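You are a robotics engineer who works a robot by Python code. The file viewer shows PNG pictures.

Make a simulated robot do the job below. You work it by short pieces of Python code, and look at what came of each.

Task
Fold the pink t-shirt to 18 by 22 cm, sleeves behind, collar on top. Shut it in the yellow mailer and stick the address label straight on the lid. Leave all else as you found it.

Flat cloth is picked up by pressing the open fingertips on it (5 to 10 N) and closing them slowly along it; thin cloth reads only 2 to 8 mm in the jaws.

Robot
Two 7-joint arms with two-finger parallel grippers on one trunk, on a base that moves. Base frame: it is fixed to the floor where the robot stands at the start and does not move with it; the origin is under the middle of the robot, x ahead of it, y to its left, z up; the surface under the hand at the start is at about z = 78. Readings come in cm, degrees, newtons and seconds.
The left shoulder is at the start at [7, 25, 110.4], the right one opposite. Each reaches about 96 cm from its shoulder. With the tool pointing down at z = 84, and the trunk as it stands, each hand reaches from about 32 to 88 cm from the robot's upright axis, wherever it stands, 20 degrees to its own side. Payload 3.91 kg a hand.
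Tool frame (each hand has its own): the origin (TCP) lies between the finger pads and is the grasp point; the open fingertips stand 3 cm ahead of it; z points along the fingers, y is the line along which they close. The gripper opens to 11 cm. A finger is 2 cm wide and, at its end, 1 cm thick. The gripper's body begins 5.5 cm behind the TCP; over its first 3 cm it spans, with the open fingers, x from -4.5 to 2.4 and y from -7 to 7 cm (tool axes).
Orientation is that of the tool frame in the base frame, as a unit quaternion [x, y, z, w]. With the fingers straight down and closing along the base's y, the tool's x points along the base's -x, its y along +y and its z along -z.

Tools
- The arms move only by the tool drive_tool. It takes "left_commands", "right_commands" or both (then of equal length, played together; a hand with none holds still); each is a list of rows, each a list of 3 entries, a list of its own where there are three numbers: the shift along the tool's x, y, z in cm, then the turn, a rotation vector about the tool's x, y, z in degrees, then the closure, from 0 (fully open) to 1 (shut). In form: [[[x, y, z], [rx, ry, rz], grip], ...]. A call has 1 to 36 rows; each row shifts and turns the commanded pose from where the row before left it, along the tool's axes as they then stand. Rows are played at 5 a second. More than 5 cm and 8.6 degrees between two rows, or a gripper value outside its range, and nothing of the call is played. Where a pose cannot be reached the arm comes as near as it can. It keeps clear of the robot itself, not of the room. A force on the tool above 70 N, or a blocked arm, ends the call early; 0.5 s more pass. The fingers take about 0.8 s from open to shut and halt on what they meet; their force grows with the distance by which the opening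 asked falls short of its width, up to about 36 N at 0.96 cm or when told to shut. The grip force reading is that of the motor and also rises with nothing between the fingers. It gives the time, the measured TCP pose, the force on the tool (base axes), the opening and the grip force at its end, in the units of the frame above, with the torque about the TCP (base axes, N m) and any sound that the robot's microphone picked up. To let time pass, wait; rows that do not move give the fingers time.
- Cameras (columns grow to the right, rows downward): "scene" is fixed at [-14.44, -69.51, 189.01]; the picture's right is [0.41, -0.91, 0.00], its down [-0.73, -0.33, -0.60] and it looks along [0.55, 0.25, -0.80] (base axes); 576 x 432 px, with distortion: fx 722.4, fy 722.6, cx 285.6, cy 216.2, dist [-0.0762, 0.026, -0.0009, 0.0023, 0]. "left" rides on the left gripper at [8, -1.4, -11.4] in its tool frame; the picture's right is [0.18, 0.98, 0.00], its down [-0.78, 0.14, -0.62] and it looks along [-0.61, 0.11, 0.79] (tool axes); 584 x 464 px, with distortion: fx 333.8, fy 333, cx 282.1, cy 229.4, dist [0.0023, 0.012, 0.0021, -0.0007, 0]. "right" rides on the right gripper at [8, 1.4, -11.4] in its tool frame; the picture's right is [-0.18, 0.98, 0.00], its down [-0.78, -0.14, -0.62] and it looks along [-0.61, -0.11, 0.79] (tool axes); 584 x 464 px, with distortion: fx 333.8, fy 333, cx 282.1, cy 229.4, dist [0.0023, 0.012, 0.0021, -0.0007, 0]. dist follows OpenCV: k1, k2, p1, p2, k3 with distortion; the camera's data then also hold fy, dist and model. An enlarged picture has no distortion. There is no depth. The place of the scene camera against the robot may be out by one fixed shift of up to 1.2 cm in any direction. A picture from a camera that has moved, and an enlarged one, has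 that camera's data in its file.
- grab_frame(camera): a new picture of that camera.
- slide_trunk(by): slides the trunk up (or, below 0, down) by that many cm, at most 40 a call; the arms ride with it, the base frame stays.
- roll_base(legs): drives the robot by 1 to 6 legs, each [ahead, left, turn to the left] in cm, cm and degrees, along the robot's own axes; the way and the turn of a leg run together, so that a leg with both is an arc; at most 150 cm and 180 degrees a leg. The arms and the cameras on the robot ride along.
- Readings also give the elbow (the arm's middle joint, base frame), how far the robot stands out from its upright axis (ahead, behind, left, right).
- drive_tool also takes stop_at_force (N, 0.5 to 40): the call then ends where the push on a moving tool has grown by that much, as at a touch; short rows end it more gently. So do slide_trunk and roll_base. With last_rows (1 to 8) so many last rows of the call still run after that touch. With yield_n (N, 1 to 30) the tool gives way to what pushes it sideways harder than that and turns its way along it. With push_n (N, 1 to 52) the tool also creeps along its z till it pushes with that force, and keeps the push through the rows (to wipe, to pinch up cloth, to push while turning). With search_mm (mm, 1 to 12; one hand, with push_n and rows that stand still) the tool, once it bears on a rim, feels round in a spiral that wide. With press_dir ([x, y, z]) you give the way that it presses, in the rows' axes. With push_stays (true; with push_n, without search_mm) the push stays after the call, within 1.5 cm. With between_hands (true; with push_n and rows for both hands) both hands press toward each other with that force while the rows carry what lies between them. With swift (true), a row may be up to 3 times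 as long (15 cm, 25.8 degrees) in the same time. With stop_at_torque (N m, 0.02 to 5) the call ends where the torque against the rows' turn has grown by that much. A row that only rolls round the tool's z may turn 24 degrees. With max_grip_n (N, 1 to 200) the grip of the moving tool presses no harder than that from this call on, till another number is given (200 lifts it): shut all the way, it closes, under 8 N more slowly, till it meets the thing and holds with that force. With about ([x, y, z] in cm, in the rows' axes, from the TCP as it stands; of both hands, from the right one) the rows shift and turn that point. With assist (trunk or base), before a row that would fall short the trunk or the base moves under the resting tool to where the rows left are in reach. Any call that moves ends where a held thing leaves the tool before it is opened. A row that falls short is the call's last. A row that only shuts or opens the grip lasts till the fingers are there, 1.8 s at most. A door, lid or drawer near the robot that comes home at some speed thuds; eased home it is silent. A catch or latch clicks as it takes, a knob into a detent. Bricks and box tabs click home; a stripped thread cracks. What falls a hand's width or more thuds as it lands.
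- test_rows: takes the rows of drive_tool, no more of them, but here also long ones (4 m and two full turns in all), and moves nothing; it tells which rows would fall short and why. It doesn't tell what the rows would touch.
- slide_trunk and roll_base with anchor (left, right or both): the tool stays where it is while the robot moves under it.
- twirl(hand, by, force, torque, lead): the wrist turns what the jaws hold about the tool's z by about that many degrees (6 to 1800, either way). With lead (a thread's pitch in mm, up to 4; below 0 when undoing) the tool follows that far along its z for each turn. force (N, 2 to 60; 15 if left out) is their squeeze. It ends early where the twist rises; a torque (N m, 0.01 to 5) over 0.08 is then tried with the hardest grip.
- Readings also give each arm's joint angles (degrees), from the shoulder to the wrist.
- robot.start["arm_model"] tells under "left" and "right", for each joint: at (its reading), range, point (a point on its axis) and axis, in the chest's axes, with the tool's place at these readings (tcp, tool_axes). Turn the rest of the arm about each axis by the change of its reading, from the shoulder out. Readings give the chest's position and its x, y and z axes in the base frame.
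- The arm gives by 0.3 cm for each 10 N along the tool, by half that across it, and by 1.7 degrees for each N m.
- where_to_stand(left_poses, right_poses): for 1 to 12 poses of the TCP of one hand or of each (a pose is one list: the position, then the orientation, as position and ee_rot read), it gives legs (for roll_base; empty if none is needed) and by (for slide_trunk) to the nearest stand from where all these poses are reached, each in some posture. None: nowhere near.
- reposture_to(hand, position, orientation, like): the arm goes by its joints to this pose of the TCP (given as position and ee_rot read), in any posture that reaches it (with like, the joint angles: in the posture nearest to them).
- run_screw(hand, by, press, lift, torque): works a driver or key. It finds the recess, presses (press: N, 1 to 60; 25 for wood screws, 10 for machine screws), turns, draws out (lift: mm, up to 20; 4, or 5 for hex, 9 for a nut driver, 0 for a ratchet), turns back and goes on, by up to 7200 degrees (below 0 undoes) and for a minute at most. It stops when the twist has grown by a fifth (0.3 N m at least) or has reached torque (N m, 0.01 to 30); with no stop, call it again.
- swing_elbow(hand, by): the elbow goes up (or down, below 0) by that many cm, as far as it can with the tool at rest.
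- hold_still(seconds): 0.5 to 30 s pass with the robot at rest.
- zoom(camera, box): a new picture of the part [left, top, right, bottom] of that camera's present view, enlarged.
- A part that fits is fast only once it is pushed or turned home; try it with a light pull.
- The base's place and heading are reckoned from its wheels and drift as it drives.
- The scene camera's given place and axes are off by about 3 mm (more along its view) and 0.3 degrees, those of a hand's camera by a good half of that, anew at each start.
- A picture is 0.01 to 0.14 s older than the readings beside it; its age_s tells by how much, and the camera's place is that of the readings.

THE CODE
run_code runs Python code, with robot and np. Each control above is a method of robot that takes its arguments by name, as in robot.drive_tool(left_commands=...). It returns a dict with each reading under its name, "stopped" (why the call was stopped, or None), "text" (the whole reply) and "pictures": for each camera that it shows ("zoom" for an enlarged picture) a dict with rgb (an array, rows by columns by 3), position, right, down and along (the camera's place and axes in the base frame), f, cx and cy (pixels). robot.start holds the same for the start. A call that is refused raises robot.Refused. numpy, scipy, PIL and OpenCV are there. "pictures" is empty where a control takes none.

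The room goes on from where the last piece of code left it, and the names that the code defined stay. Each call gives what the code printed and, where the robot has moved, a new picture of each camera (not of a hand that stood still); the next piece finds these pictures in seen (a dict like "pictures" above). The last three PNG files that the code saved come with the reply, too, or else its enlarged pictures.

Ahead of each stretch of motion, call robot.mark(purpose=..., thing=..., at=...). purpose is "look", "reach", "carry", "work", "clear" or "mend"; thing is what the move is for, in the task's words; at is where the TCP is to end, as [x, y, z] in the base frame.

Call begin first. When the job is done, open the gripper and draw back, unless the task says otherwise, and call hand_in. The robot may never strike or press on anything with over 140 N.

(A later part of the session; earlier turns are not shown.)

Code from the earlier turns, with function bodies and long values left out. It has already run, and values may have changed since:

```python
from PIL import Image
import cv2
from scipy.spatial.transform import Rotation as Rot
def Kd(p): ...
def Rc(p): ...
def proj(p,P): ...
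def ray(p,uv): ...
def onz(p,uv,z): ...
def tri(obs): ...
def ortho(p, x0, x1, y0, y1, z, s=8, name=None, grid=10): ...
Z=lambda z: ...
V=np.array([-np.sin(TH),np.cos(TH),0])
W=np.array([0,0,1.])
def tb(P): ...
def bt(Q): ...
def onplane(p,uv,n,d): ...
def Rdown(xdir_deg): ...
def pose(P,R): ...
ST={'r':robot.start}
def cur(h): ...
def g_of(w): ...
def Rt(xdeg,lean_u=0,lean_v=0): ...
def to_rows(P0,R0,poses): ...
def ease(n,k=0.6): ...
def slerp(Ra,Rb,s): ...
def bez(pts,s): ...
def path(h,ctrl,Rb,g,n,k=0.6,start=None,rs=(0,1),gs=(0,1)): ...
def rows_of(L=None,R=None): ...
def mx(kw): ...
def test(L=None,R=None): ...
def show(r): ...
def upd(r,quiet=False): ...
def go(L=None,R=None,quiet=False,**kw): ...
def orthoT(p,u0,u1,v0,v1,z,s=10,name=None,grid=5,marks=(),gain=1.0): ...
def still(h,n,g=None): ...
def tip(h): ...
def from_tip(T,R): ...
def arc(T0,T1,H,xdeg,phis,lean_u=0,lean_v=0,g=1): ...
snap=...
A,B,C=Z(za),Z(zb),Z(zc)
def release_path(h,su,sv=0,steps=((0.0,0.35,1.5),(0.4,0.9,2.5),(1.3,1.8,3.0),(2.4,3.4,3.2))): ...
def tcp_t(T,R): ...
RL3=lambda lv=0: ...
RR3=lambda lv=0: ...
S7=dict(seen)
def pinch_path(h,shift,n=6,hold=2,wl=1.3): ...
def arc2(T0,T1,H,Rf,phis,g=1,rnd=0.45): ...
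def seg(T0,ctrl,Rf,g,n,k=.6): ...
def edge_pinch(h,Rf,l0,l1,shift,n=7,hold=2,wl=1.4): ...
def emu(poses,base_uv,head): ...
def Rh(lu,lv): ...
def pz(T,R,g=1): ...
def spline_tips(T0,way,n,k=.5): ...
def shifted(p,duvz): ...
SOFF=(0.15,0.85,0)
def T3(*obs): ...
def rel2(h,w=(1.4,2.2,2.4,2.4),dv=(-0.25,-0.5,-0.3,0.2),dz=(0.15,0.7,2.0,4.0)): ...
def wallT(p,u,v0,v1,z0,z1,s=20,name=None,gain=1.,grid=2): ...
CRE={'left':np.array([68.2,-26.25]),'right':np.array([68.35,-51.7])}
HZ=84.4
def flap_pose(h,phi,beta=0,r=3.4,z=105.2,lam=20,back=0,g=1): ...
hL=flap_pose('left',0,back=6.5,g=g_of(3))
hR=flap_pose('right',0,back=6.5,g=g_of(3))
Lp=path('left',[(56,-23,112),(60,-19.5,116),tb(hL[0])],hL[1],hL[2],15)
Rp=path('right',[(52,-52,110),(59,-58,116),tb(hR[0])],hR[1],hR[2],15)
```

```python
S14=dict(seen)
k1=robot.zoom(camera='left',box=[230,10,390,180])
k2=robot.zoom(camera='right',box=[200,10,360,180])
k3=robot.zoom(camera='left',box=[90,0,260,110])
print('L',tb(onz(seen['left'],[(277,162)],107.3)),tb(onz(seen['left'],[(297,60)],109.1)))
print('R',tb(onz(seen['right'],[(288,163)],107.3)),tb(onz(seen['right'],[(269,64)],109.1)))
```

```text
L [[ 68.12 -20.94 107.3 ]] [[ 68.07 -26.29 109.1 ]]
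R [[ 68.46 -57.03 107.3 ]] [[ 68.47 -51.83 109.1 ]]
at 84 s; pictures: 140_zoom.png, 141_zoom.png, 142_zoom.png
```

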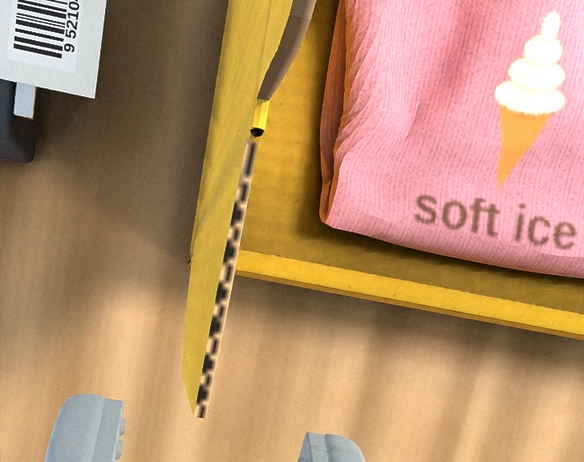

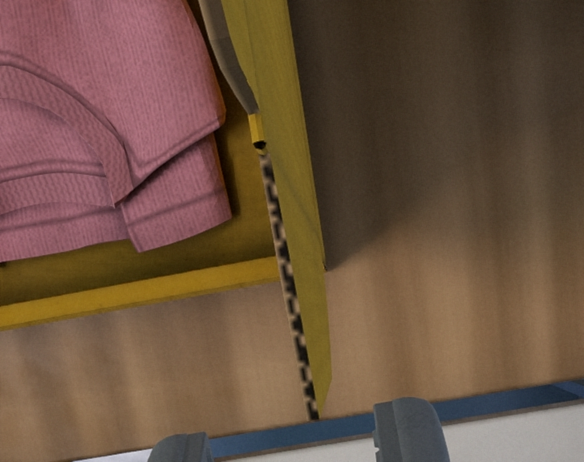

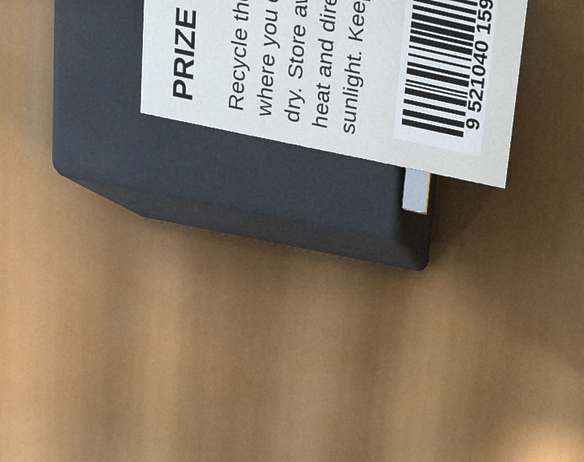

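```python
CRE={'left':np.array([68.08,-26.3]),'right':np.array([68.42,-51.75])}
def both(f,args): return [f('left',*a[0],**a[1]) for a in args],[f('right',*a[0],**a[1]) for a in args]
def tq(r): print('torque L',tb(r['left_wrist_torque']),'R',tb(r['right_wrist_torque']))
Lp,Rp=both(flap_pose,[((0,),dict(back=6.5*(1-s),g=g_of(3-1.0*s))) for s in ease(6)]+[((0,),dict(g=g_of(1.2)))])
r=go(Lp,Rp);tq(r)
Lp,Rp=both(flap_pose,[((0,),dict(g=1))]*3)
r=go(Lp,Rp,max_grip_n=14);tq(r)
if max(np.abs(r['left_force']).max(),np.abs(r['right_force']).max())<8 and min(r['left_width'],r['right_width'])>0.03:
    robot.mark(purpose='work',thing="yellow mailer, fold the lid's side flaps in",at=[float(a) for a in flap_pose('left',120)[0]])
    Lp,Rp=both(flap_pose,[((p,),{}) for p in (3,9,16,23,30,36,40)])
    r=go(Lp,Rp);tq(r)
```

```text
left uvz [ 68.14 -21.88 108.05] x [ 0.   -0.94  0.34] z [-0.   -0.34 -0.94] F [-0.55  0.2   0.2 ] w 1.17 gf 0.1 
   j [90.2, 26.9, -84.3, 80.0, -78.9, 79.8, -37.1] elb [ 43.99  12.88 122.61]
right uvz [ 68.49 -56.2  107.98] x [-0.01  0.94  0.33] z [-0.    0.33 -0.94] F [-0.12 -0.43 -0.2 ] w 1.22 gf 0.0 
   j [96.7, 46.7, -94.7, 80.3, -69.3, 80.2, -58.2] elb [ 35.87 -81.06 125.51]
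t 86.4 stopped None base [-5.28, -27.73, -10.8] chest [-4.36, -28.01, 122.27]
  >> ["left joints allow a turn about the tool's z of: [130.0, -210.0]", "right joints allow a turn about the tool's z of: [250.0, -110.0]"]
torque L [-0.02 -0.05  0.03] R [ 0.06 -0.01  0.  ]
left uvz [ 68.05 -21.89 108.04] x [-0.   -0.94  0.35] z [ 0.   -0.35 -0.94] F [ 0.07 -0.9   0.3 ] w 0.25 gf 14.8 
   j [90.0, 27.2, -84.2, 80.6, -79.2, 79.2, -37.0] elb [ 43.91  13.18 122.49]
right uvz [ 68.36 -56.17 108.04] x [0.01 0.94 0.35] z [-0.    0.35 -0.94] F [-0.42  1.14  0.7 ] w 0.23 gf 15.9 
   j [96.4, 47.0, -94.4, 80.4, -68.8, 80.0, -57.8] elb [ 35.71 -81.28 125.4 ]
t 88.0 stopped None base [-5.28, -27.73, -10.8] chest [-4.37, -27.99, 122.28]
  >> ["left joints allow a turn about the tool's z of: [130.0, -210.0]", "right joints allow a turn about the tool's z of: [250.0, -110.0]"]
torque L [ 0.01 -0.02  0.03] R [-0.   -0.03  0.01]
left uvz [ 65.18 -22.96 108.  ] x [ 0.6  -0.72  0.35] z [ 0.22 -0.27 -0.94] F [0.28 0.15 0.  ] w 0.25 gf 15.0 
   j [92.9, 29.9, -88.5, 94.7, -92.9, 73.0, 15.5] elb [ 42.98  14.83 124.2 ]
right uvz [ 65.48 -55.22 108.07] x [0.6  0.72 0.35] z [ 0.23  0.27 -0.94] F [-0.3  -0.57  3.1 ] w 0.23 gf 16.1 
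   j [101.0, 53.1, -99.6, 97.0, -81.1, 67.9, -7.7] elb [ 32.38 -84.15 126.87]
t 89.8 stopped None base [-5.28, -27.73, -10.8] chest [-4.5, -28.01, 122.32]
  >> ["left joints allow a turn about the tool's z of: [180.0, -160.0]", "right joints allow a turn about the tool's z of: [180.0, -160.0]"]
torque L [-0.06 -0.   -0.2 ] R [ 0.03 -0.03  0.25]
at 90 s; pictures: scene, right, left
```

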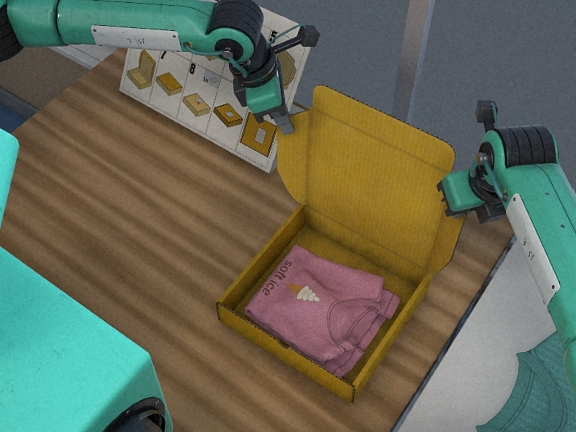

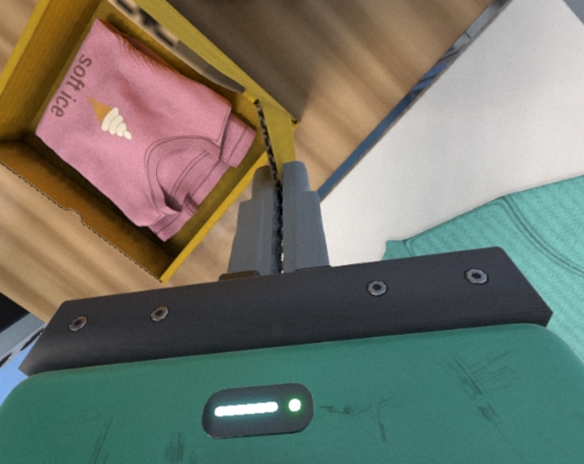

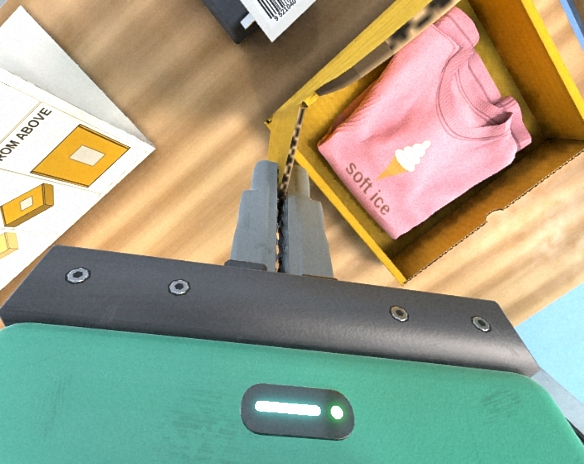

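```python
Lp,Rp=both(flap_pose,[((p,),{}) for p in (44,51,59,67,75,83,91,99,106,112,117,120,120)])
t=robot.test_rows(**rows_of(Lp,Rp))['text'];print(t)
r=go(Lp,Rp);tq(r)
```

```text
every row is in reach
left uvz [ 64.34 -28.55 108.01] x [0.82 0.47 0.34] z [ 0.29  0.17 -0.94] F [ 0.1  -2.12  0.  ] w 0.25 gf 15.1 
   j [97.3, 12.5, -93.9, 87.4, -102.0, 93.2, 104.5] elb [ 46.58   3.41 127.19]
right uvz [ 64.72 -49.38 108.21] x [ 0.81 -0.47  0.34] z [ 0.29 -0.18 -0.94] F [-0.32  3.3   4.1 ] w 0.23 gf 16.4 
   j [105.8, 38.7, -105.1, 101.2, -99.3, 83.4, 92.5] elb [ 38.54 -76.88 130.59]
t 92.7 stopped None base [-5.28, -27.73, -10.8] chest [-4.44, -27.99, 122.29]
  >> ["left joints allow a turn about the tool's z of: [270.0, -70.0]", "right joints allow a turn about the tool's z of: [80.0, -260.0]"]
torque L [-0.06 -0.02 -0.24] R [ 0.05 -0.16  0.28]
at 93 s; pictures: scene, right, left
```

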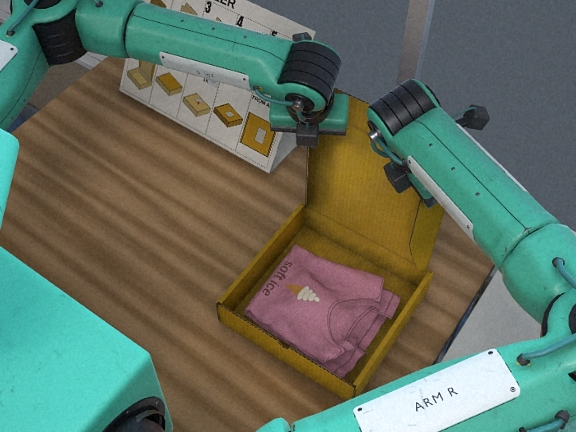

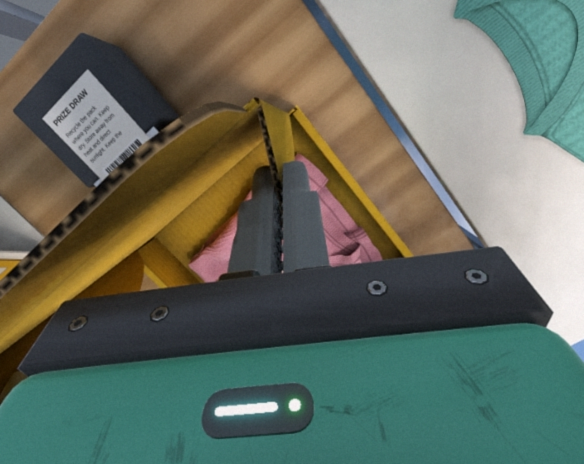

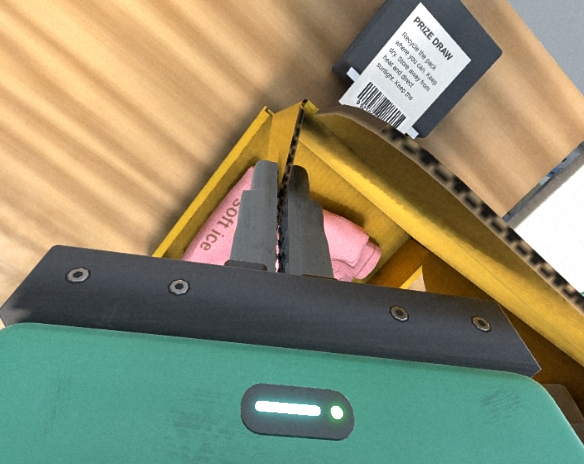

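```python
S15=dict(seen)
k4=robot.zoom(camera='left',box=[320,0,520,150])
Lp,Rp=both(flap_pose,[((p,),{}) for p in (117,111,105,101,100,100)])
r=go(Lp,Rp);tq(r)
```

```text
left uvz [ 63.63 -27.1  107.99] x [0.92 0.16 0.35] z [ 0.34  0.06 -0.94] F [-0.08 -3.37  0.2 ] w 0.25 gf 15.4 
   j [97.1, 18.3, -93.5, 94.4, -103.9, 86.6, 86.5] elb [ 45.74   7.32 127.  ]
right uvz [ 63.97 -50.92 108.13] x [ 0.92 -0.17  0.35] z [ 0.34 -0.06 -0.94] F [-1.12  3.76  7.8 ] w 0.23 gf 15.9 
   j [106.0, 44.6, -105.0, 105.3, -99.8, 76.4, 72.1] elb [ 35.98 -80.02 129.98]
t 94.1 stopped None base [-5.28, -27.73, -10.8] chest [-4.5, -27.98, 122.26]
  >> ["left joints allow a turn about the tool's z of: [260.0, -90.0]", "right joints allow a turn about the tool's z of: [100.0, -240.0]"]
torque L [-0.01  0.02 -0.24] R [ 0.04 -0.12  0.27]
at 94 s; pictures: scene, right, left, 150_zoom.png
```

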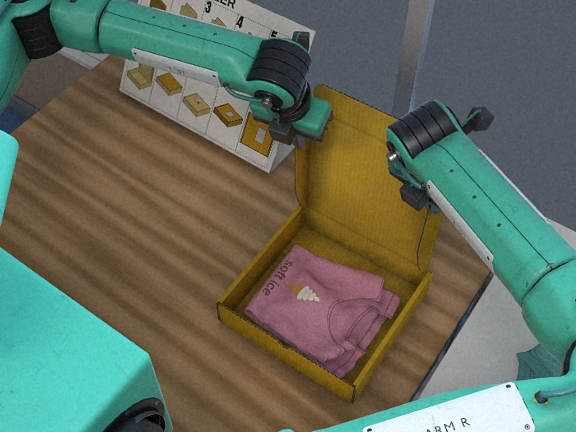

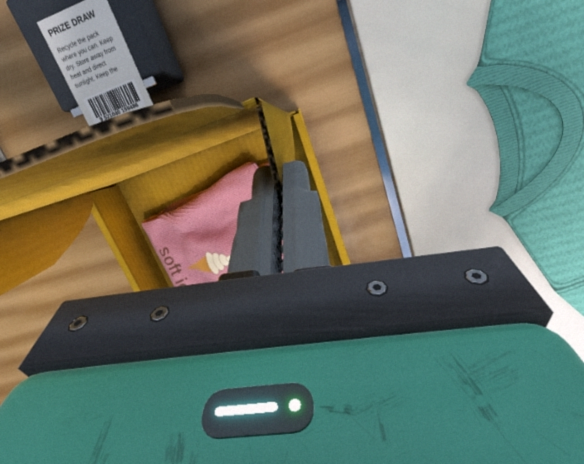

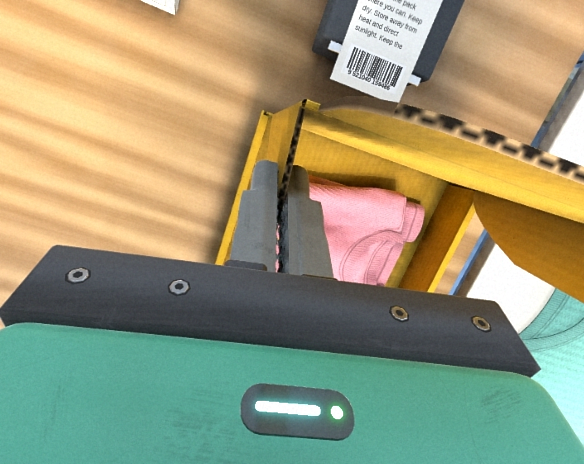

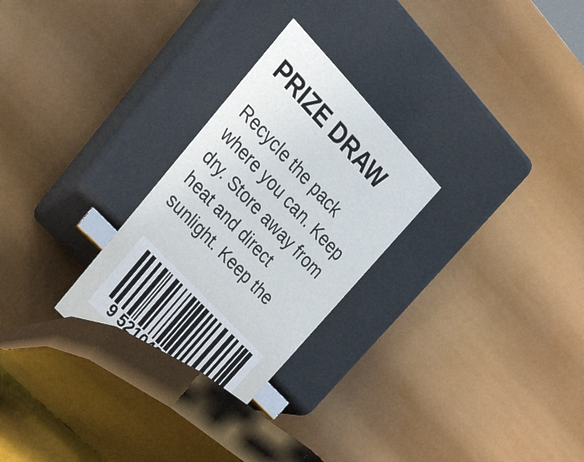

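```python
S16=dict(seen)
UH=68.3;ZC=109.9
def tuck_pose(h,phi,beta=0,lam=40,vg=-39,r=3.0,back=0,g=1,flip=False):
    sg=1 if h=='left' else -1
    R=Rt((270 if sg>0 else 90)+(180 if flip else 0),0,sg*lam)
    C=bt((UH,vg,ZC));T=bt((UH,vg,ZC+r))-back*R[:,2]
    Q=Rot.from_rotvec(-np.radians(phi)*V).as_matrix();T=C+Q@(T-C);R=Q@R
    Hn=bt((UH,vg,HZ));Q=Rot.from_rotvec(-np.radians(beta)*V).as_matrix();T=Hn+Q@(T-Hn);R=Q@R
    return (T-3*R[:,2],R,g)
pre={h:[flap_pose(h,70),flap_pose(h,60,back=8)] for h in('left','right')}
park={'left':flap_pose('left',20,back=14),'right':flap_pose('right',20,back=14)}
angs=[0,20,40,60,75,90,100,110,120,130]
for h in('right','left'):
  o='left' if h=='right' else 'right'
  for lam in(0,25,40,50):
    seq=pre[h]+[tuck_pose(h,0,lam=lam,back=7)]+[tuck_pose(h,a,lam=lam) for a in angs]
    oth=pre[o]+[park[o]]*(len(seq)-2)
    kw=rows_of(*( (oth,seq) if h=='right' else (seq,oth)))
    print(h,lam,robot.test_rows(**kw)['text'])
```

```text
right 0 right hand would fall short: row 9, 10, 11, 12, 13 (row 9: joint 3, 5 at its end (1 is at the shoulder); short by 0.8 cm and 8.0 degrees; another posture of the arm reaches the last pose; with assist the robot looks for a place from which the rows are in reach)
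right 25 every row is in reach
right 40 every row is in reach
right 50 every row is in reach
left 0 left hand would fall short: row 12, 13 (row 12: joint 2, 3, 5 at its end (1 is at the shoulder); short by 0.7 cm and 5.0 degrees; another posture of the arm reaches the last pose; with assist the robot looks for a place from which the rows are in reach)
left 25 left hand would fall short: row 8, 9, 10, 11, 12, 13 (row 8: joint 5 at its end (1 is at the shoulder); short by 0.3 cm and 3.0 degrees; another posture of the arm reaches the last pose; with assist the robot looks for a place from which the rows are in reach)
left 40 left hand would fall short: row 9, 10, 11, 12 (row 9: joint 5 at its end (1 is at the shoulder); short by 1.5 cm and 16.0 degrees; another posture of the arm reaches the last pose; with assist the robot looks for a place from which the rows are in reach)
left 50 every row is in reach
at 94 s; pictures: scene
```

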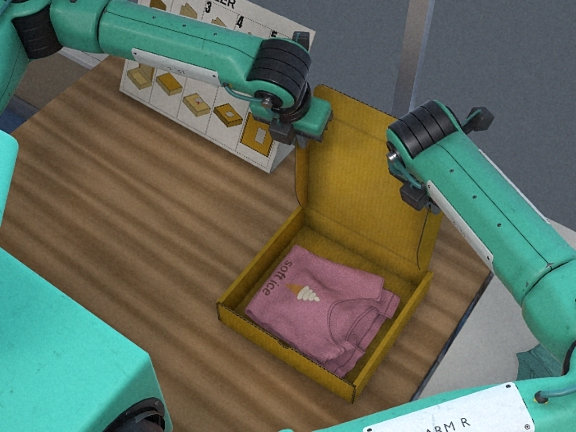

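```python
seq=[((96,),{}),((89,),{}),((82,),{}),((76,),dict(g=g_of(1.0))),((72,),dict(g=g_of(2.2))),((69,),dict(g=g_of(3),back=0.8)),((66,),dict(g=g_of(3),back=2.6)),((63,),dict(g=g_of(3),back=4.8)),((61,),dict(g=g_of(3),back=6.5)),((60,),dict(g=g_of(3),back=7.2))]
Lp,Rp=both(flap_pose,seq)
robot.mark(purpose='clear',thing="yellow mailer, the lid's side flaps",at=[float(a) for a in Lp[-1][0]])
r=go(Lp,Rp);tq(r)
k1=robot.zoom(camera='left',box=[230,10,390,180])
k2=robot.zoom(camera='right',box=[200,10,360,180])
k3=robot.zoom(camera='scene',box=[270,70,500,290])
```

```text
left uvz [ 62.15 -22.86 114.82] x [ 0.82 -0.46  0.33] z [ 0.29 -0.16 -0.94] F [-0.12  0.08  0.1 ] w 2.95 gf 0.0 
   j [99.9, 29.5, -86.9, 100.3, -93.5, 81.7, 42.7] elb [ 42.63  14.57 128.61]
right uvz [ 62.56 -55.31 114.48] x [0.82 0.47 0.33] z [ 0.29  0.17 -0.94] F [ 0.02 -0.1  -0.2 ] w 3.02 gf 0.1 
   j [108.3, 54.8, -98.5, 104.0, -84.7, 75.1, 19.4] elb [ 30.68 -84.89 129.81]
t 97.1 stopped None base [-5.28, -27.73, -10.8] chest [-4.47, -28.02, 122.35]
  >> ["left joints allow a turn about the tool's z of: [210.0, -130.0]", "right joints allow a turn about the tool's z of: [150.0, -190.0]"]
torque L [-0.01 -0.    0.  ] R [ 0.01 -0.01  0.01]
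at 97 s; pictures: scene, right, left, 163_zoom.png, 164_zoom.png, 165_zoom.png
```

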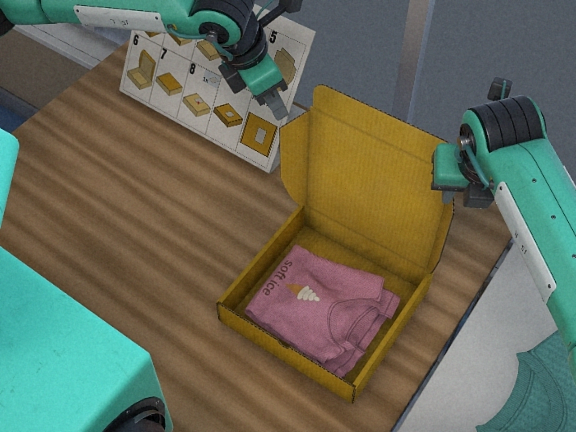

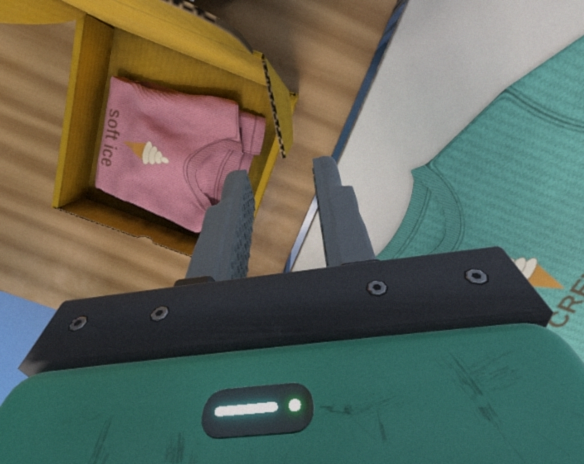

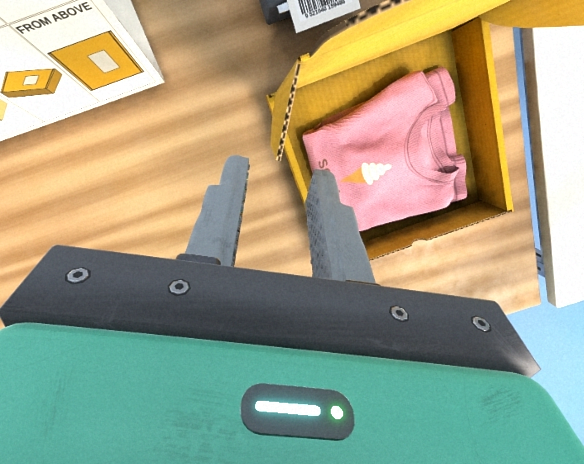

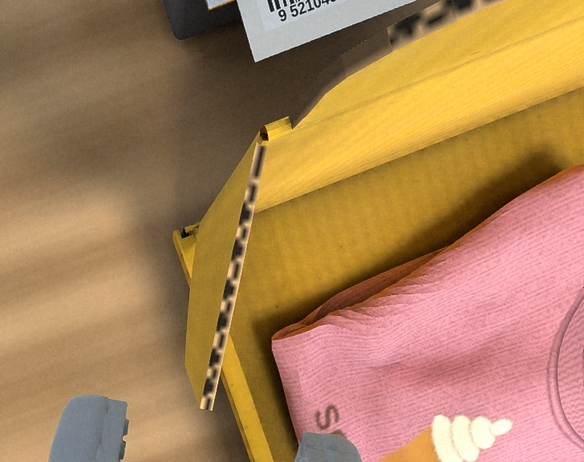

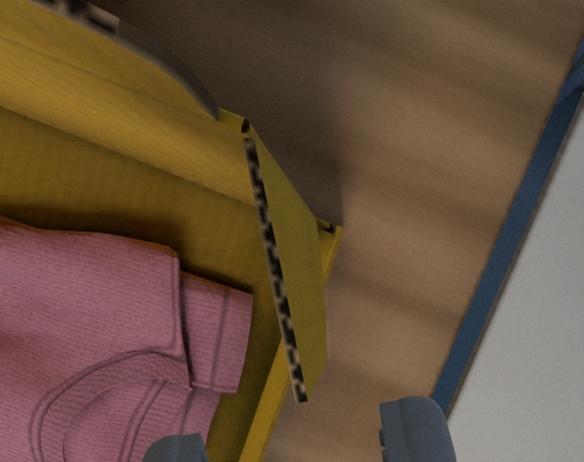

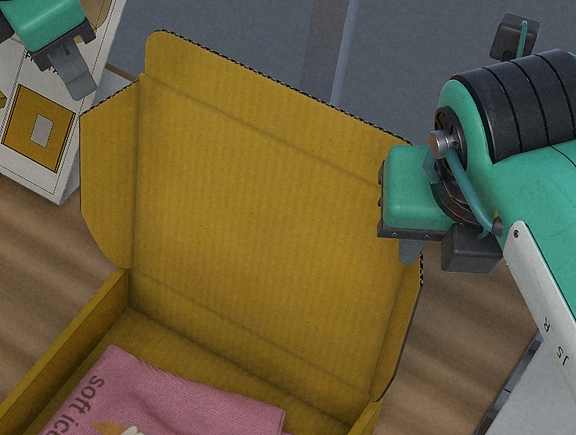

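```python
S17=dict(seen)
for nm,k,a,b in(('L',k1,(206,409),(262,140)),('R',k2,(302,402),(248,136))):
    p=tb(onz(Z(k),[a],107.3))[0];q=tb(onz(Z(k),[b],109.1))[0];d=p-q
    print(nm,p,q,np.degrees(np.arctan2(-d[0],abs(d[1]))),np.linalg.norm(d[:2]))
im=wallT(shifted(B,SOFF),68.15,-58,-48,82,100,45,'a.png',1.5,grid=1)
```

```text
L [ 63.21 -23.45 107.3 ] [ 67.86 -26.17 109.1 ] 59.72981858134505 5.39059887441613
R [ 63.9  -54.46 107.3 ] [ 68.38 -51.84 109.1 ] 59.630787972721265 5.19028572307773
at 97 s; pictures: a.png
```

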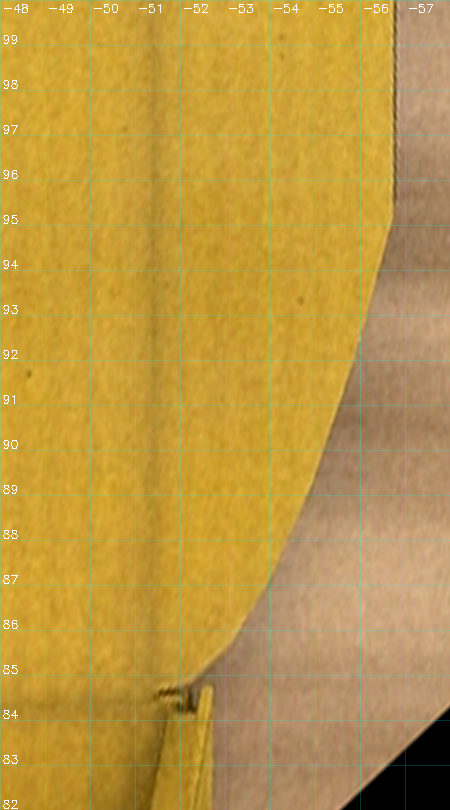

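```python
CRE={'left':np.array([67.95,-26.2]),'right':np.array([68.4,-51.8])}
def sq_R(h,yaw=30,lam=38):
    sg=1 if h=='left' else -1
    return Rot.from_rotvec(np.radians(sg*yaw)*W).as_matrix()@Rt(270 if sg>0 else 90,0,sg*lam)
def sq_pose(h,phi,beta=0,r=3.6,s=19,out=0,g=1,up=0):
    sg=1 if h=='left' else -1;R=sq_R(h);p=np.radians(phi);b=np.radians(beta)
    d=r*np.sin(p)-0.11*np.cos(p);lat=r*np.cos(p)+0.11*np.sin(p)
    Cp=bt((CRE[h][0]-s*np.sin(b)-d*np.cos(b),CRE[h][1]+sg*(lat+out),HZ+s*np.cos(b)-d*np.sin(b)+up))
    T=Cp-0.85*R[:,0]-sg*0.85*R[:,1]+0.1*R[:,2]
    return (T-3*R[:,2],R,g)
LAM=35;VG=-37.5
hR=tuck_pose('right',0,lam=LAM,vg=VG,back=6,g=g_of(3));hL=sq_pose('left',60,out=3,up=1)
print(tb(hR[0]),tb(hL[0]))
Rp=path('right',[(63,-54,123),(68,-47,123),tb(hR[0])],hR[1],hR[2],12)
Lp=path('left',[(61,-17,113),tb(hL[0])],hL[1],1,12)
print(np.array([tb(p[0]+3*p[1][:,2]) for p in Rp]).T);print(np.array([tb(p[0]+3*p[1][:,2]) for p in Lp]).T)
Rq=Rp+[tuck_pose('right',a,lam=LAM,vg=VG) for a in range(0,131,10)];Lq=Lp+[Lp[-1]]*14
t=robot.test_rows(**rows_of(Lq,Rq))['text'];print(t,mx(rows_of(Lp,Rp)))
if t.startswith('every'):
    robot.mark(purpose='reach',thing="yellow mailer, the lid's front flap",at=[float(a) for a in tuck_pose('right',0,lam=LAM,vg=VG)[0]])
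    r=go(Lp,Rp)
```

```text
[ 68.3  -42.66 120.27] [ 64.4  -18.75 106.16]
[[ 63.49  63.68  64.03  64.58  65.29  66.08  66.85  67.49  67.95  68.2   68.3   68.3 ]
 [-54.52 -54.02 -53.22 -52.07 -50.59 -48.88 -47.06 -45.31 -43.75 -42.49 -41.55 -40.94]
 [112.73 114.13 115.64 117.06 118.19 118.93 119.26 119.23 118.95 118.54 118.14 117.81]]
[[ 62.96  62.88  62.82  62.83  62.93  63.13  63.43  63.82  64.25  64.67  65.04  65.32]
 [-22.9  -22.3  -21.62 -20.96 -20.38 -19.96 -19.72 -19.67 -19.76 -19.95 -20.17 -20.35]
 [111.84 111.58 111.2  110.66 109.97 109.12 108.15 107.11 106.08 105.14 104.36 103.8 ]]
every row is in reach {'left_commands': (np.float64(1.17), np.float64(3.98), 12), 'right_commands': (np.float64(1.93), np.float64(6.86), 12)}
left uvz [ 64.44 -18.67 106.14] x [ 0.39 -0.68  0.62] z [ 0.3  -0.54 -0.79] F [-0.29 -0.06  0.4 ] w 0.0 gf 0.1 
   j [84.7, 43.1, -84.3, 103.1, -93.0, 54.6, -0.5] elb [ 37.87  22.53 119.6 ]
right uvz [ 68.39 -42.65 120.27] x [0.   0.82 0.57] z [ 0.    0.57 -0.82] F [-0.3  -0.57 -0.2 ] w 3.02 gf 0.0 
   j [99.2, 37.6, -83.8, 78.8, -59.7, 78.8, -47.4] elb [ 39.63 -76.18 127.8 ]
t 100.6 stopped None base [-5.28, -27.73, -10.8] chest [-4.4, -27.93, 122.24]
  >> ["left joints allow a turn about the tool's z of: [170.0, -170.0]", "right joints allow a turn about the tool's z of: [250.0, -130.0]"]
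at 101 s; pictures: scene, right, left
```

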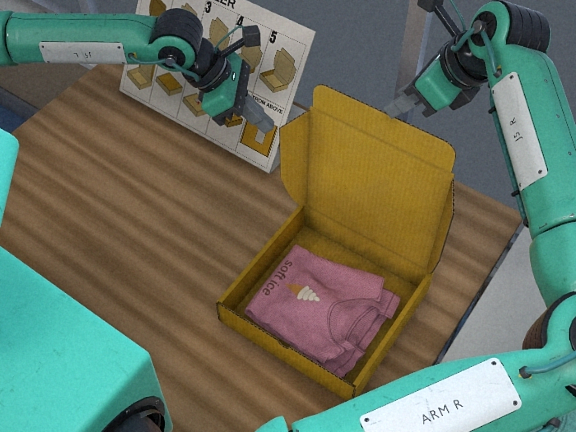

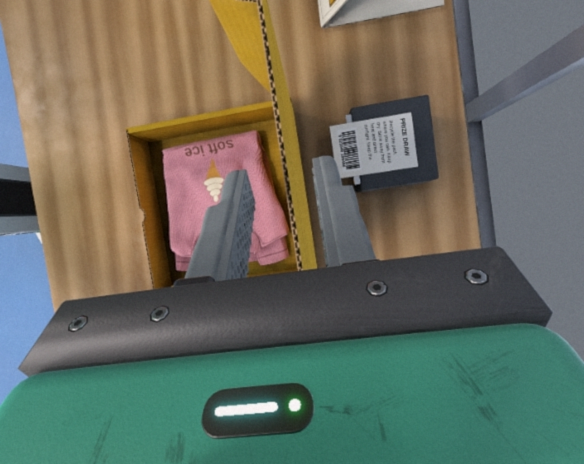

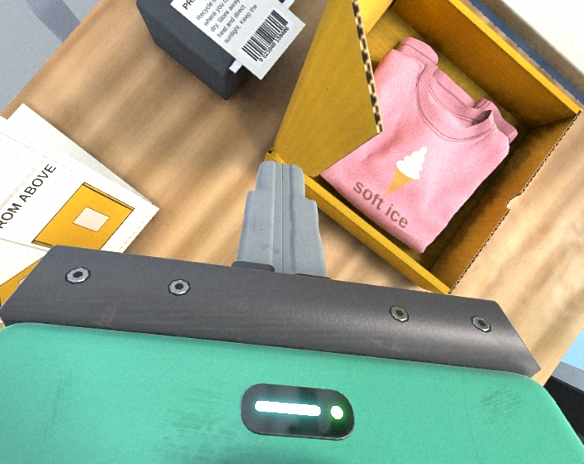

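```python
S18=dict(seen)
lab18R=robot.zoom(camera='right',box=[315,80,455,200]);lab18L=robot.zoom(camera='left',box=[170,0,320,110])
e=tb(onz(seen['right'],[(260,0),(277,120),(300,268)],115.45));print(e)
UH=float(np.interp(VG,e[::-1,1],e[::-1,0]));print(UH)
tp=lambda a,**k:tuck_pose('right',a,lam=LAM,vg=VG,**k)
if abs(UH-68.3)<0.6:
    Rp=[tp(0,back=6*(1-s),g=g_of(3-1.2*s)) for s in ease(5)]+[tp(0,g=g_of(1.1))]+[tp(0)]*3
    r=go(None,Rp,max_grip_n=14);tq(r)
    if np.abs(r['right_force']).max()<8 and r['right_width']>0.1:
        robot.mark(purpose='work',thing="yellow mailer, fold the lid's front flap in",at=[float(a) for a in tp(130)[0]])
        r=go(None,[tp(a) for a in (3,9,16,24,32,40,48,56,64,72,79,85,89,90)]);tq(r)
```

```text
[[ 68.52 -30.96 115.45]
 [ 68.45 -37.47 115.45]
 [ 68.49 -45.84 115.45]]
68.454583896182
left uvz [ 64.44 -18.66 106.14] x [ 0.39 -0.68  0.62] z [ 0.3  -0.54 -0.79] F [-0.39 -0.07  0.3 ] w 0.0 gf 0.1 
   j [84.7, 43.1, -84.3, 103.1, -93.0, 54.6, -0.4] elb [ 37.87  22.53 119.6 ]
right uvz [ 68.41 -39.17 115.37] x [-0.    0.82  0.57] z [-0.    0.57 -0.82] F [ 0.15 -0.79  0.3 ] w 0.23 gf 19.6 
   j [96.1, 35.2, -86.3, 80.5, -61.5, 73.0, -46.8] elb [ 40.79 -74.83 126.  ]
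t 103.3 stopped None base [-5.28, -27.73, -10.8] chest [-4.4, -27.92, 122.24]
  >> ["right joints allow a turn about the tool's z of: [250.0, -130.0]"]
torque L [ 0.04 -0.01  0.03] R [0.04 0.03 0.02]
left uvz [ 64.44 -18.67 106.13] x [ 0.39 -0.68  0.62] z [ 0.3  -0.54 -0.79] F [-0.1  -0.02  0.4 ] w 0.0 gf 0.0 
   j [84.6, 43.0, -84.3, 103.0, -93.0, 54.5, -0.6] elb [ 37.87  22.53 119.71]
right uvz [ 62.95 -39.31 109.85] x [-0.57  0.82 -0.  ] z [ 0.82  0.57 -0.01] F [-0.03  0.71 -0.1 ] w 0.25 gf 14.6 
   j [30.6, 36.3, -36.5, 120.8, -163.2, 31.9, -58.4] elb [ 25.35 -76.    94.79]
t 106.7 stopped None base [-5.28, -27.73, -10.8] chest [-4.5, -27.9, 122.31]
  >> ["right joints allow a turn about the tool's z of: [140.0, -110.0]"]
torque L [ 0.03 -0.    0.02] R [-0.11  0.27 -0.05]
at 107 s; pictures: scene, right, 170_zoom.png, 171_zoom.png
```

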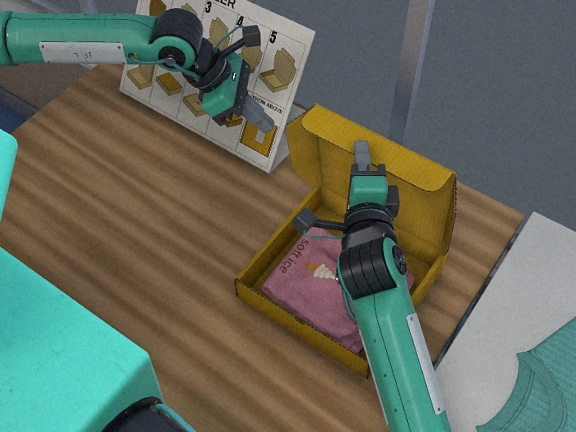

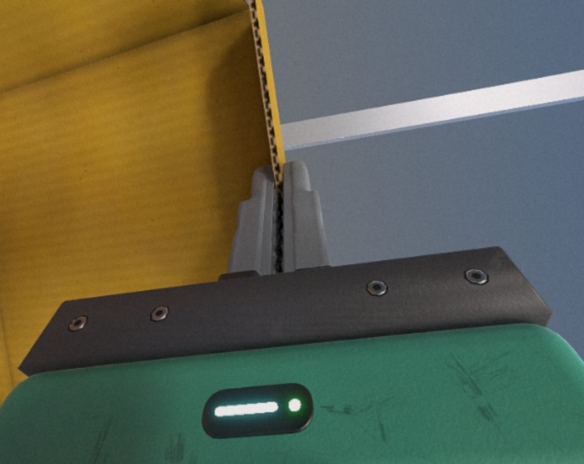

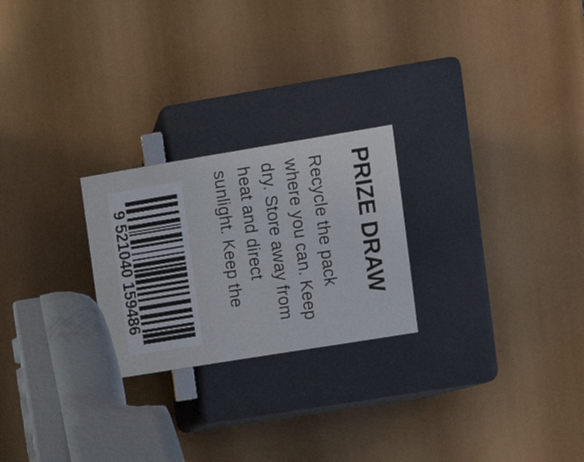

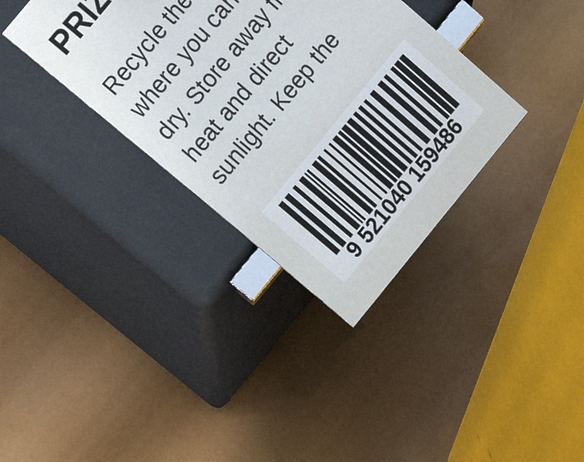

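```python
S19=dict(seen)
LR,LL=Z(lab18R),Z(lab18L)
print('label front-left',T3((LR,(80,178)),(LL,(353,326))))
print('label back-left',T3((LR,(392,125)),(LL,(3,34))))
print('bar left',T3((LR,(141,135)),(LL,(249,301))),'bar right',T3((LR,(176,401)),(LL,(483,17))))
k1=robot.zoom(camera='scene',box=[220,170,470,390])
k2=robot.zoom(camera='left',box=[100,0,584,300])
```

```text
label front-left (array([ 73.58, -30.99,  83.99]), array([0.03, 0.03]))
label back-left (array([ 85.3 , -31.04,  84.02]), array([0.16, 0.16]))
bar left (array([ 76.14, -29.74,  83.82]), array([0.09, 0.09])) bar right (array([ 75.97, -39.95,  84.3 ]), array([0.07, 0.07]))
at 107 s; pictures: 175_zoom.png, 176_zoom.png
```

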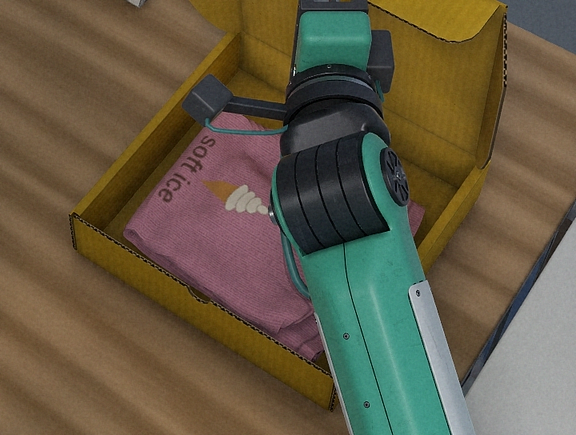

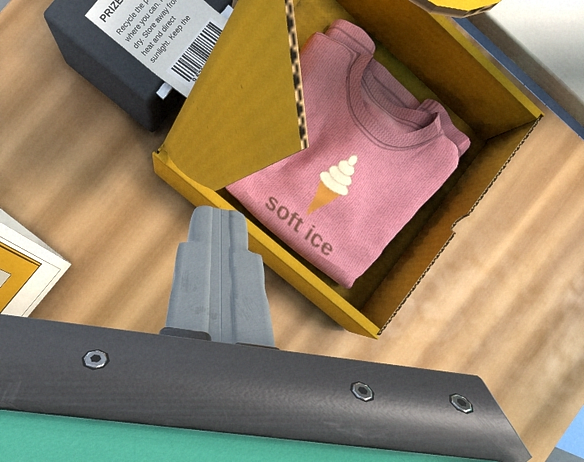

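```python
print('scene top',tb(onz(shifted(Z(k1),SOFF),[(69,216),(240,33),(492,165)],84.4)),'bot',tb(onz(shifted(Z(k1),SOFF),[(75,251),(331,410)],78)))
print('left top',tb(onz(Z(k2),[(152,154),(376,337),(544,116)],84.4)))
print('FL',T3((shifted(Z(k1),SOFF),(69,216)),(Z(k2),(376,337))),'BL',T3((shifted(Z(k1),SOFF),(238,33)),(Z(k2),(152,154))))
k3=robot.zoom(camera='left',box=[170,0,320,110])
Image.fromarray(np.hstack([Z(k3)['rgb'],LL['rgb']])).save('a.png')
```

```text
scene top [[ 47.64 -25.24  84.4 ]
 [ 73.34 -26.09  84.4 ]
 [ 73.49 -52.83  84.4 ]] bot [[ 47.98 -25.2   78.  ]
 [ 48.02 -52.16  78.  ]]
left top [[ 73.78 -25.2   84.4 ]
 [ 47.69 -25.01  84.4 ]
 [ 47.19 -52.31  84.4 ]]
FL (array([ 47.67, -25.11,  84.25]), array([0.08, 0.08])) BL (array([ 74.05, -25.46,  83.26]), array([0., 0.]))
at 107 s; pictures: a.png
```

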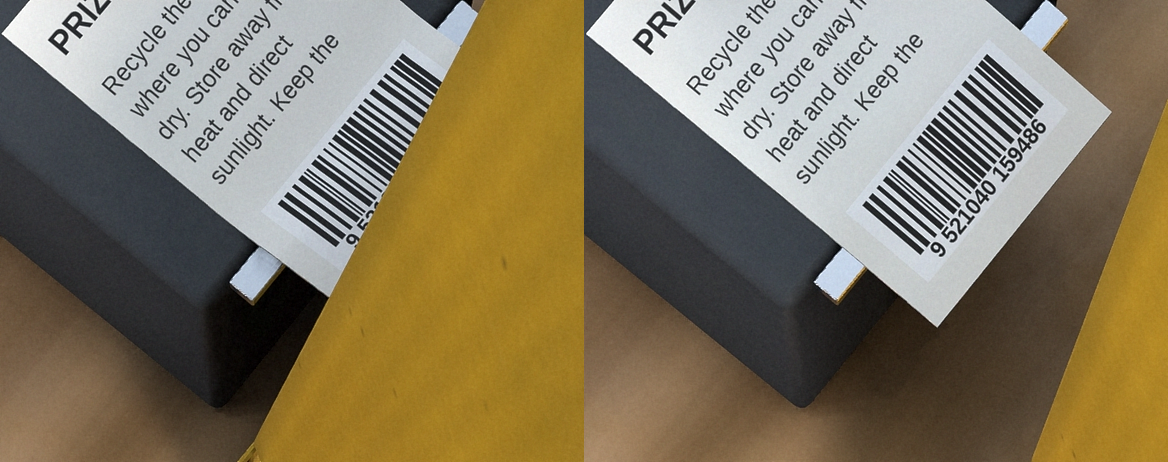

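```python
from scipy.optimize import least_squares
AM=robot.start['arm_model']
def chest():
    r=ST['r'];return np.array(r['chest position'],float),np.array(r['chest axes'],float).T
def fk(h,q,dz=0):
    m=AM[h];R=np.eye(3);t=np.zeros(3);pts=[]
    for i in range(7):
        a=np.array(m['axis'][i],float);a/=np.linalg.norm(a);p=np.array(m['point'][i],float);pts.append(R@p+t)
        Q=Rot.from_rotvec(a*np.radians(q[i]-m['at'][i])).as_matrix();t=R@(p-Q@p)+t;R=R@Q
    c,Rc_=chest();c=c+np.array([0,0,dz])
    return c+Rc_@(R@np.array(m['tcp'])+t),Rc_@R@np.array(m['tool_axes']).T,[c+Rc_@p for p in pts]
def ik(h,P,R,q0,dz=0,w=0.02):
    rg=np.array(AM[h]['range'],float);q0=np.clip(q0,rg[:,0]+.6,rg[:,1]-.6)
    def f(q):
        p,r_,_=fk(h,q,dz);return np.r_[p-P,np.degrees(Rot.from_matrix(r_.T@R).as_rotvec())*.5,w*(q-q0)]
    s=least_squares(f,q0,bounds=(rg[:,0]+.5,rg[:,1]-.5));return s.x,np.linalg.norm(s.fun[:6])
q=np.array(ST['r']['right_joint angles']);p,R_,pts=fk('right',q);print(tb(p),tb(pts[3]))
def tuck2(phi,uc,lam=35,back=0,g=1,zc=109.9):
    R=Rt(90,0,-lam);C=bt((uc,VG,zc));T=bt((uc,VG,zc+3))-back*R[:,2]
    Q=Rot.from_rotvec(-np.radians(phi)*V).as_matrix();T=C+Q@(T-C);R=Q@R
    return (T-3*R[:,2],R,g)
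for dz in(0,10):
    qq=q.copy()
    for a,uc in((90,68.45),(97,67.5),(104,66.5),(111,65.5),(118,64.7),(125,64.2),(130,64.2)):
        P_,R_,_=tuck2(a,uc);qq,e=ik('right',P_,R_,qq,dz);pts=fk('right',qq,dz)[2]
        print(dz,a,qq.round(0),round(e,2),'elbow',tb(pts[3]).round(0),'wrist',tb(pts[5]).round(0))
```

```text
[ 62.6  -39.14 110.15] [ 25.41 -75.89  94.9 ]
0 90 [  31.   36.  -37.  120. -163.   31.  -59.] 0.0 elbow [ 25. -76.  95.] wrist [ 47. -50. 110.]
0 97 [  24.   32.  -31.  120. -163.   24.  -69.] 0.04 elbow [ 23. -73.  92.] wrist [ 47. -50. 107.]
0 104 [  19.   29.  -28.  119. -163.   17.  -78.] 0.02 elbow [ 20. -72.  90.] wrist [ 46. -50. 105.]
0 111 [  16.   28.  -28.  117. -163.    8.  -84.] 0.02 elbow [ 19. -71.  88.] wrist [ 46. -50. 102.]
0 118 [  14.   28.  -28.  115. -163.   -1.  -90.] 0.02 elbow [ 18. -71.  88.] wrist [ 46. -50. 100.]
0 125 [  14.   28.  -30.  111. -163.  -11.  -94.] 0.02 elbow [ 18. -71.  88.] wrist [ 47. -50.  98.]
0 130 [  15.   28.  -31.  108. -163.  -17.  -97.] 0.01 elbow [ 18. -71.  88.] wrist [ 48. -50.  96.]
10 90 [  19.   32.  -34.  113. -163.   19.  -69.] 0.04 elbow [ 20. -73. 100.] wrist [ 47. -50. 110.]
10 97 [  15.   29.  -31.  112. -163.   11.  -77.] 0.02 elbow [ 18. -72.  99.] wrist [ 47. -50. 107.]
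10 104 [  12.   28.  -30.  110. -163.    2.  -84.] 0.02 elbow [ 16. -71.  98.] wrist [ 46. -50. 105.]
10 111 [  10.   27.  -31.  107. -163.   -7.  -89.] 0.01 elbow [ 15. -71.  97.] wrist [ 46. -50. 102.]
10 118 [  10.   27.  -32.  104. -163.  -16.  -94.] 0.02 elbow [ 15. -70.  97.] wrist [ 46. -50. 100.]
10 125 [  11.   27.  -34.  100. -163.  -25.  -98.] 0.02 elbow [ 16. -70.  97.] wrist [ 47. -50.  98.]
10 130 [  13.   27.  -36.   96. -163.  -32. -100.] 0.01 elbow [ 17. -70.  98.] wrist [ 48. -50.  96.]
at 107 s; pictures: none, as the robot has not moved
```

```python
print('white table corner',T3((shifted(S14['scene'],SOFF),(533,212)),(S14['right'],(500,141))))
robot.mark(purpose='mend',thing='yellow mailer, slid back toward the label',at=[float(a) for a in bt((56,-25.5,85))])
r=upd(robot.slide_trunk(by=8,anchor='both'));tq(r)
RW=Rt(0,-25)
hW=pz((57,-25.3,88.0),RW,g_of(3.2))
Lp=path('left',[(58,-19,101),(54,-24.5,97),tb(hW[0])],hW[1],hW[2],12)
print(np.array([tb(p[0]+3*p[1][:,2]) for p in Lp]).T)
t=robot.test_rows(**rows_of(Lp,None))['text'];print(t,mx(rows_of(Lp,None)))
if t.startswith('every') and np.abs(r['right_force']).max()<10:
    r=go(Lp,None);tq(r)
    orthoT(snap('left'),42,76,-40,-16,84.4,22,'a.png',gain=.9,grid=2)
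```

```text
white table corner (array([ 93.86, -61.33,  81.16]), array([0.39, 0.39]))
left uvz [ 64.47 -18.68 106.08] x [ 0.39 -0.68  0.62] z [ 0.3  -0.54 -0.79] F [-0.2  -0.04  0.1 ] w 0.0 gf 0.0 
   j [78.4, 42.5, -87.8, 101.3, -98.5, 47.9, -1.5] elb [ 37.63  22.17 124.11]
right uvz [ 62.98 -39.27 109.77] x [-0.57  0.82  0.  ] z [ 0.82  0.57 -0.01] F [0.09 0.63 0.  ] w 0.25 gf 14.5 
   j [20.3, 31.9, -33.3, 115.4, -162.9, 23.0, -68.5] elb [ 20.72 -73.53  98.39]
t 108.5 stopped None base [-5.28, -27.73, -10.8] chest [-4.48, -27.87, 130.16]
torque L [ 0.01 -0.02  0.03] R [-0.12  0.28  0.09]
[[ 64.6   63.51  62.21  60.83  59.49  58.34  57.46  56.92  56.68  56.69  56.83  57.  ]
 [-20.31 -20.42 -20.7  -21.19 -21.87 -22.67 -23.48 -24.2  -24.74 -25.08 -25.24 -25.3 ]
 [103.04 102.08 100.87  99.47  97.93  96.29  94.61  92.95  91.37  89.97  88.82  88.  ]]
every row is in reach {'left_commands': (np.float64(2.23), np.float64(6.83), 12)}
left uvz [ 55.7  -25.3   90.74] x [0.9  0.   0.43] z [ 0.43 -0.   -0.9 ] F [0.1  0.02 0.2 ] w 3.1 gf 0.1 
   j [61.8, 23.7, -91.1, 104.0, -143.7, 81.6, 85.3] elb [ 40.37  10.87 112.6 ]
right uvz [ 62.94 -39.29 109.84] x [-0.57  0.82 -0.  ] z [ 0.82  0.57 -0.01] F [ 0.3   0.57 -0.2 ] w 0.25 gf 14.5 
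   j [20.1, 31.7, -33.2, 115.4, -163.2, 23.1, -68.4] elb [ 20.72 -73.44  98.4 ]
t 111.5 stopped None base [-5.28, -27.73, -10.8] chest [-4.49, -27.94, 130.25]
  >> ["left joints allow a turn about the tool's z of: [290.0, -110.0]"]
torque L [0.   0.03 0.  ] R [-0.13  0.21  0.06]
at 111 s; pictures: scene, left, a.png
```

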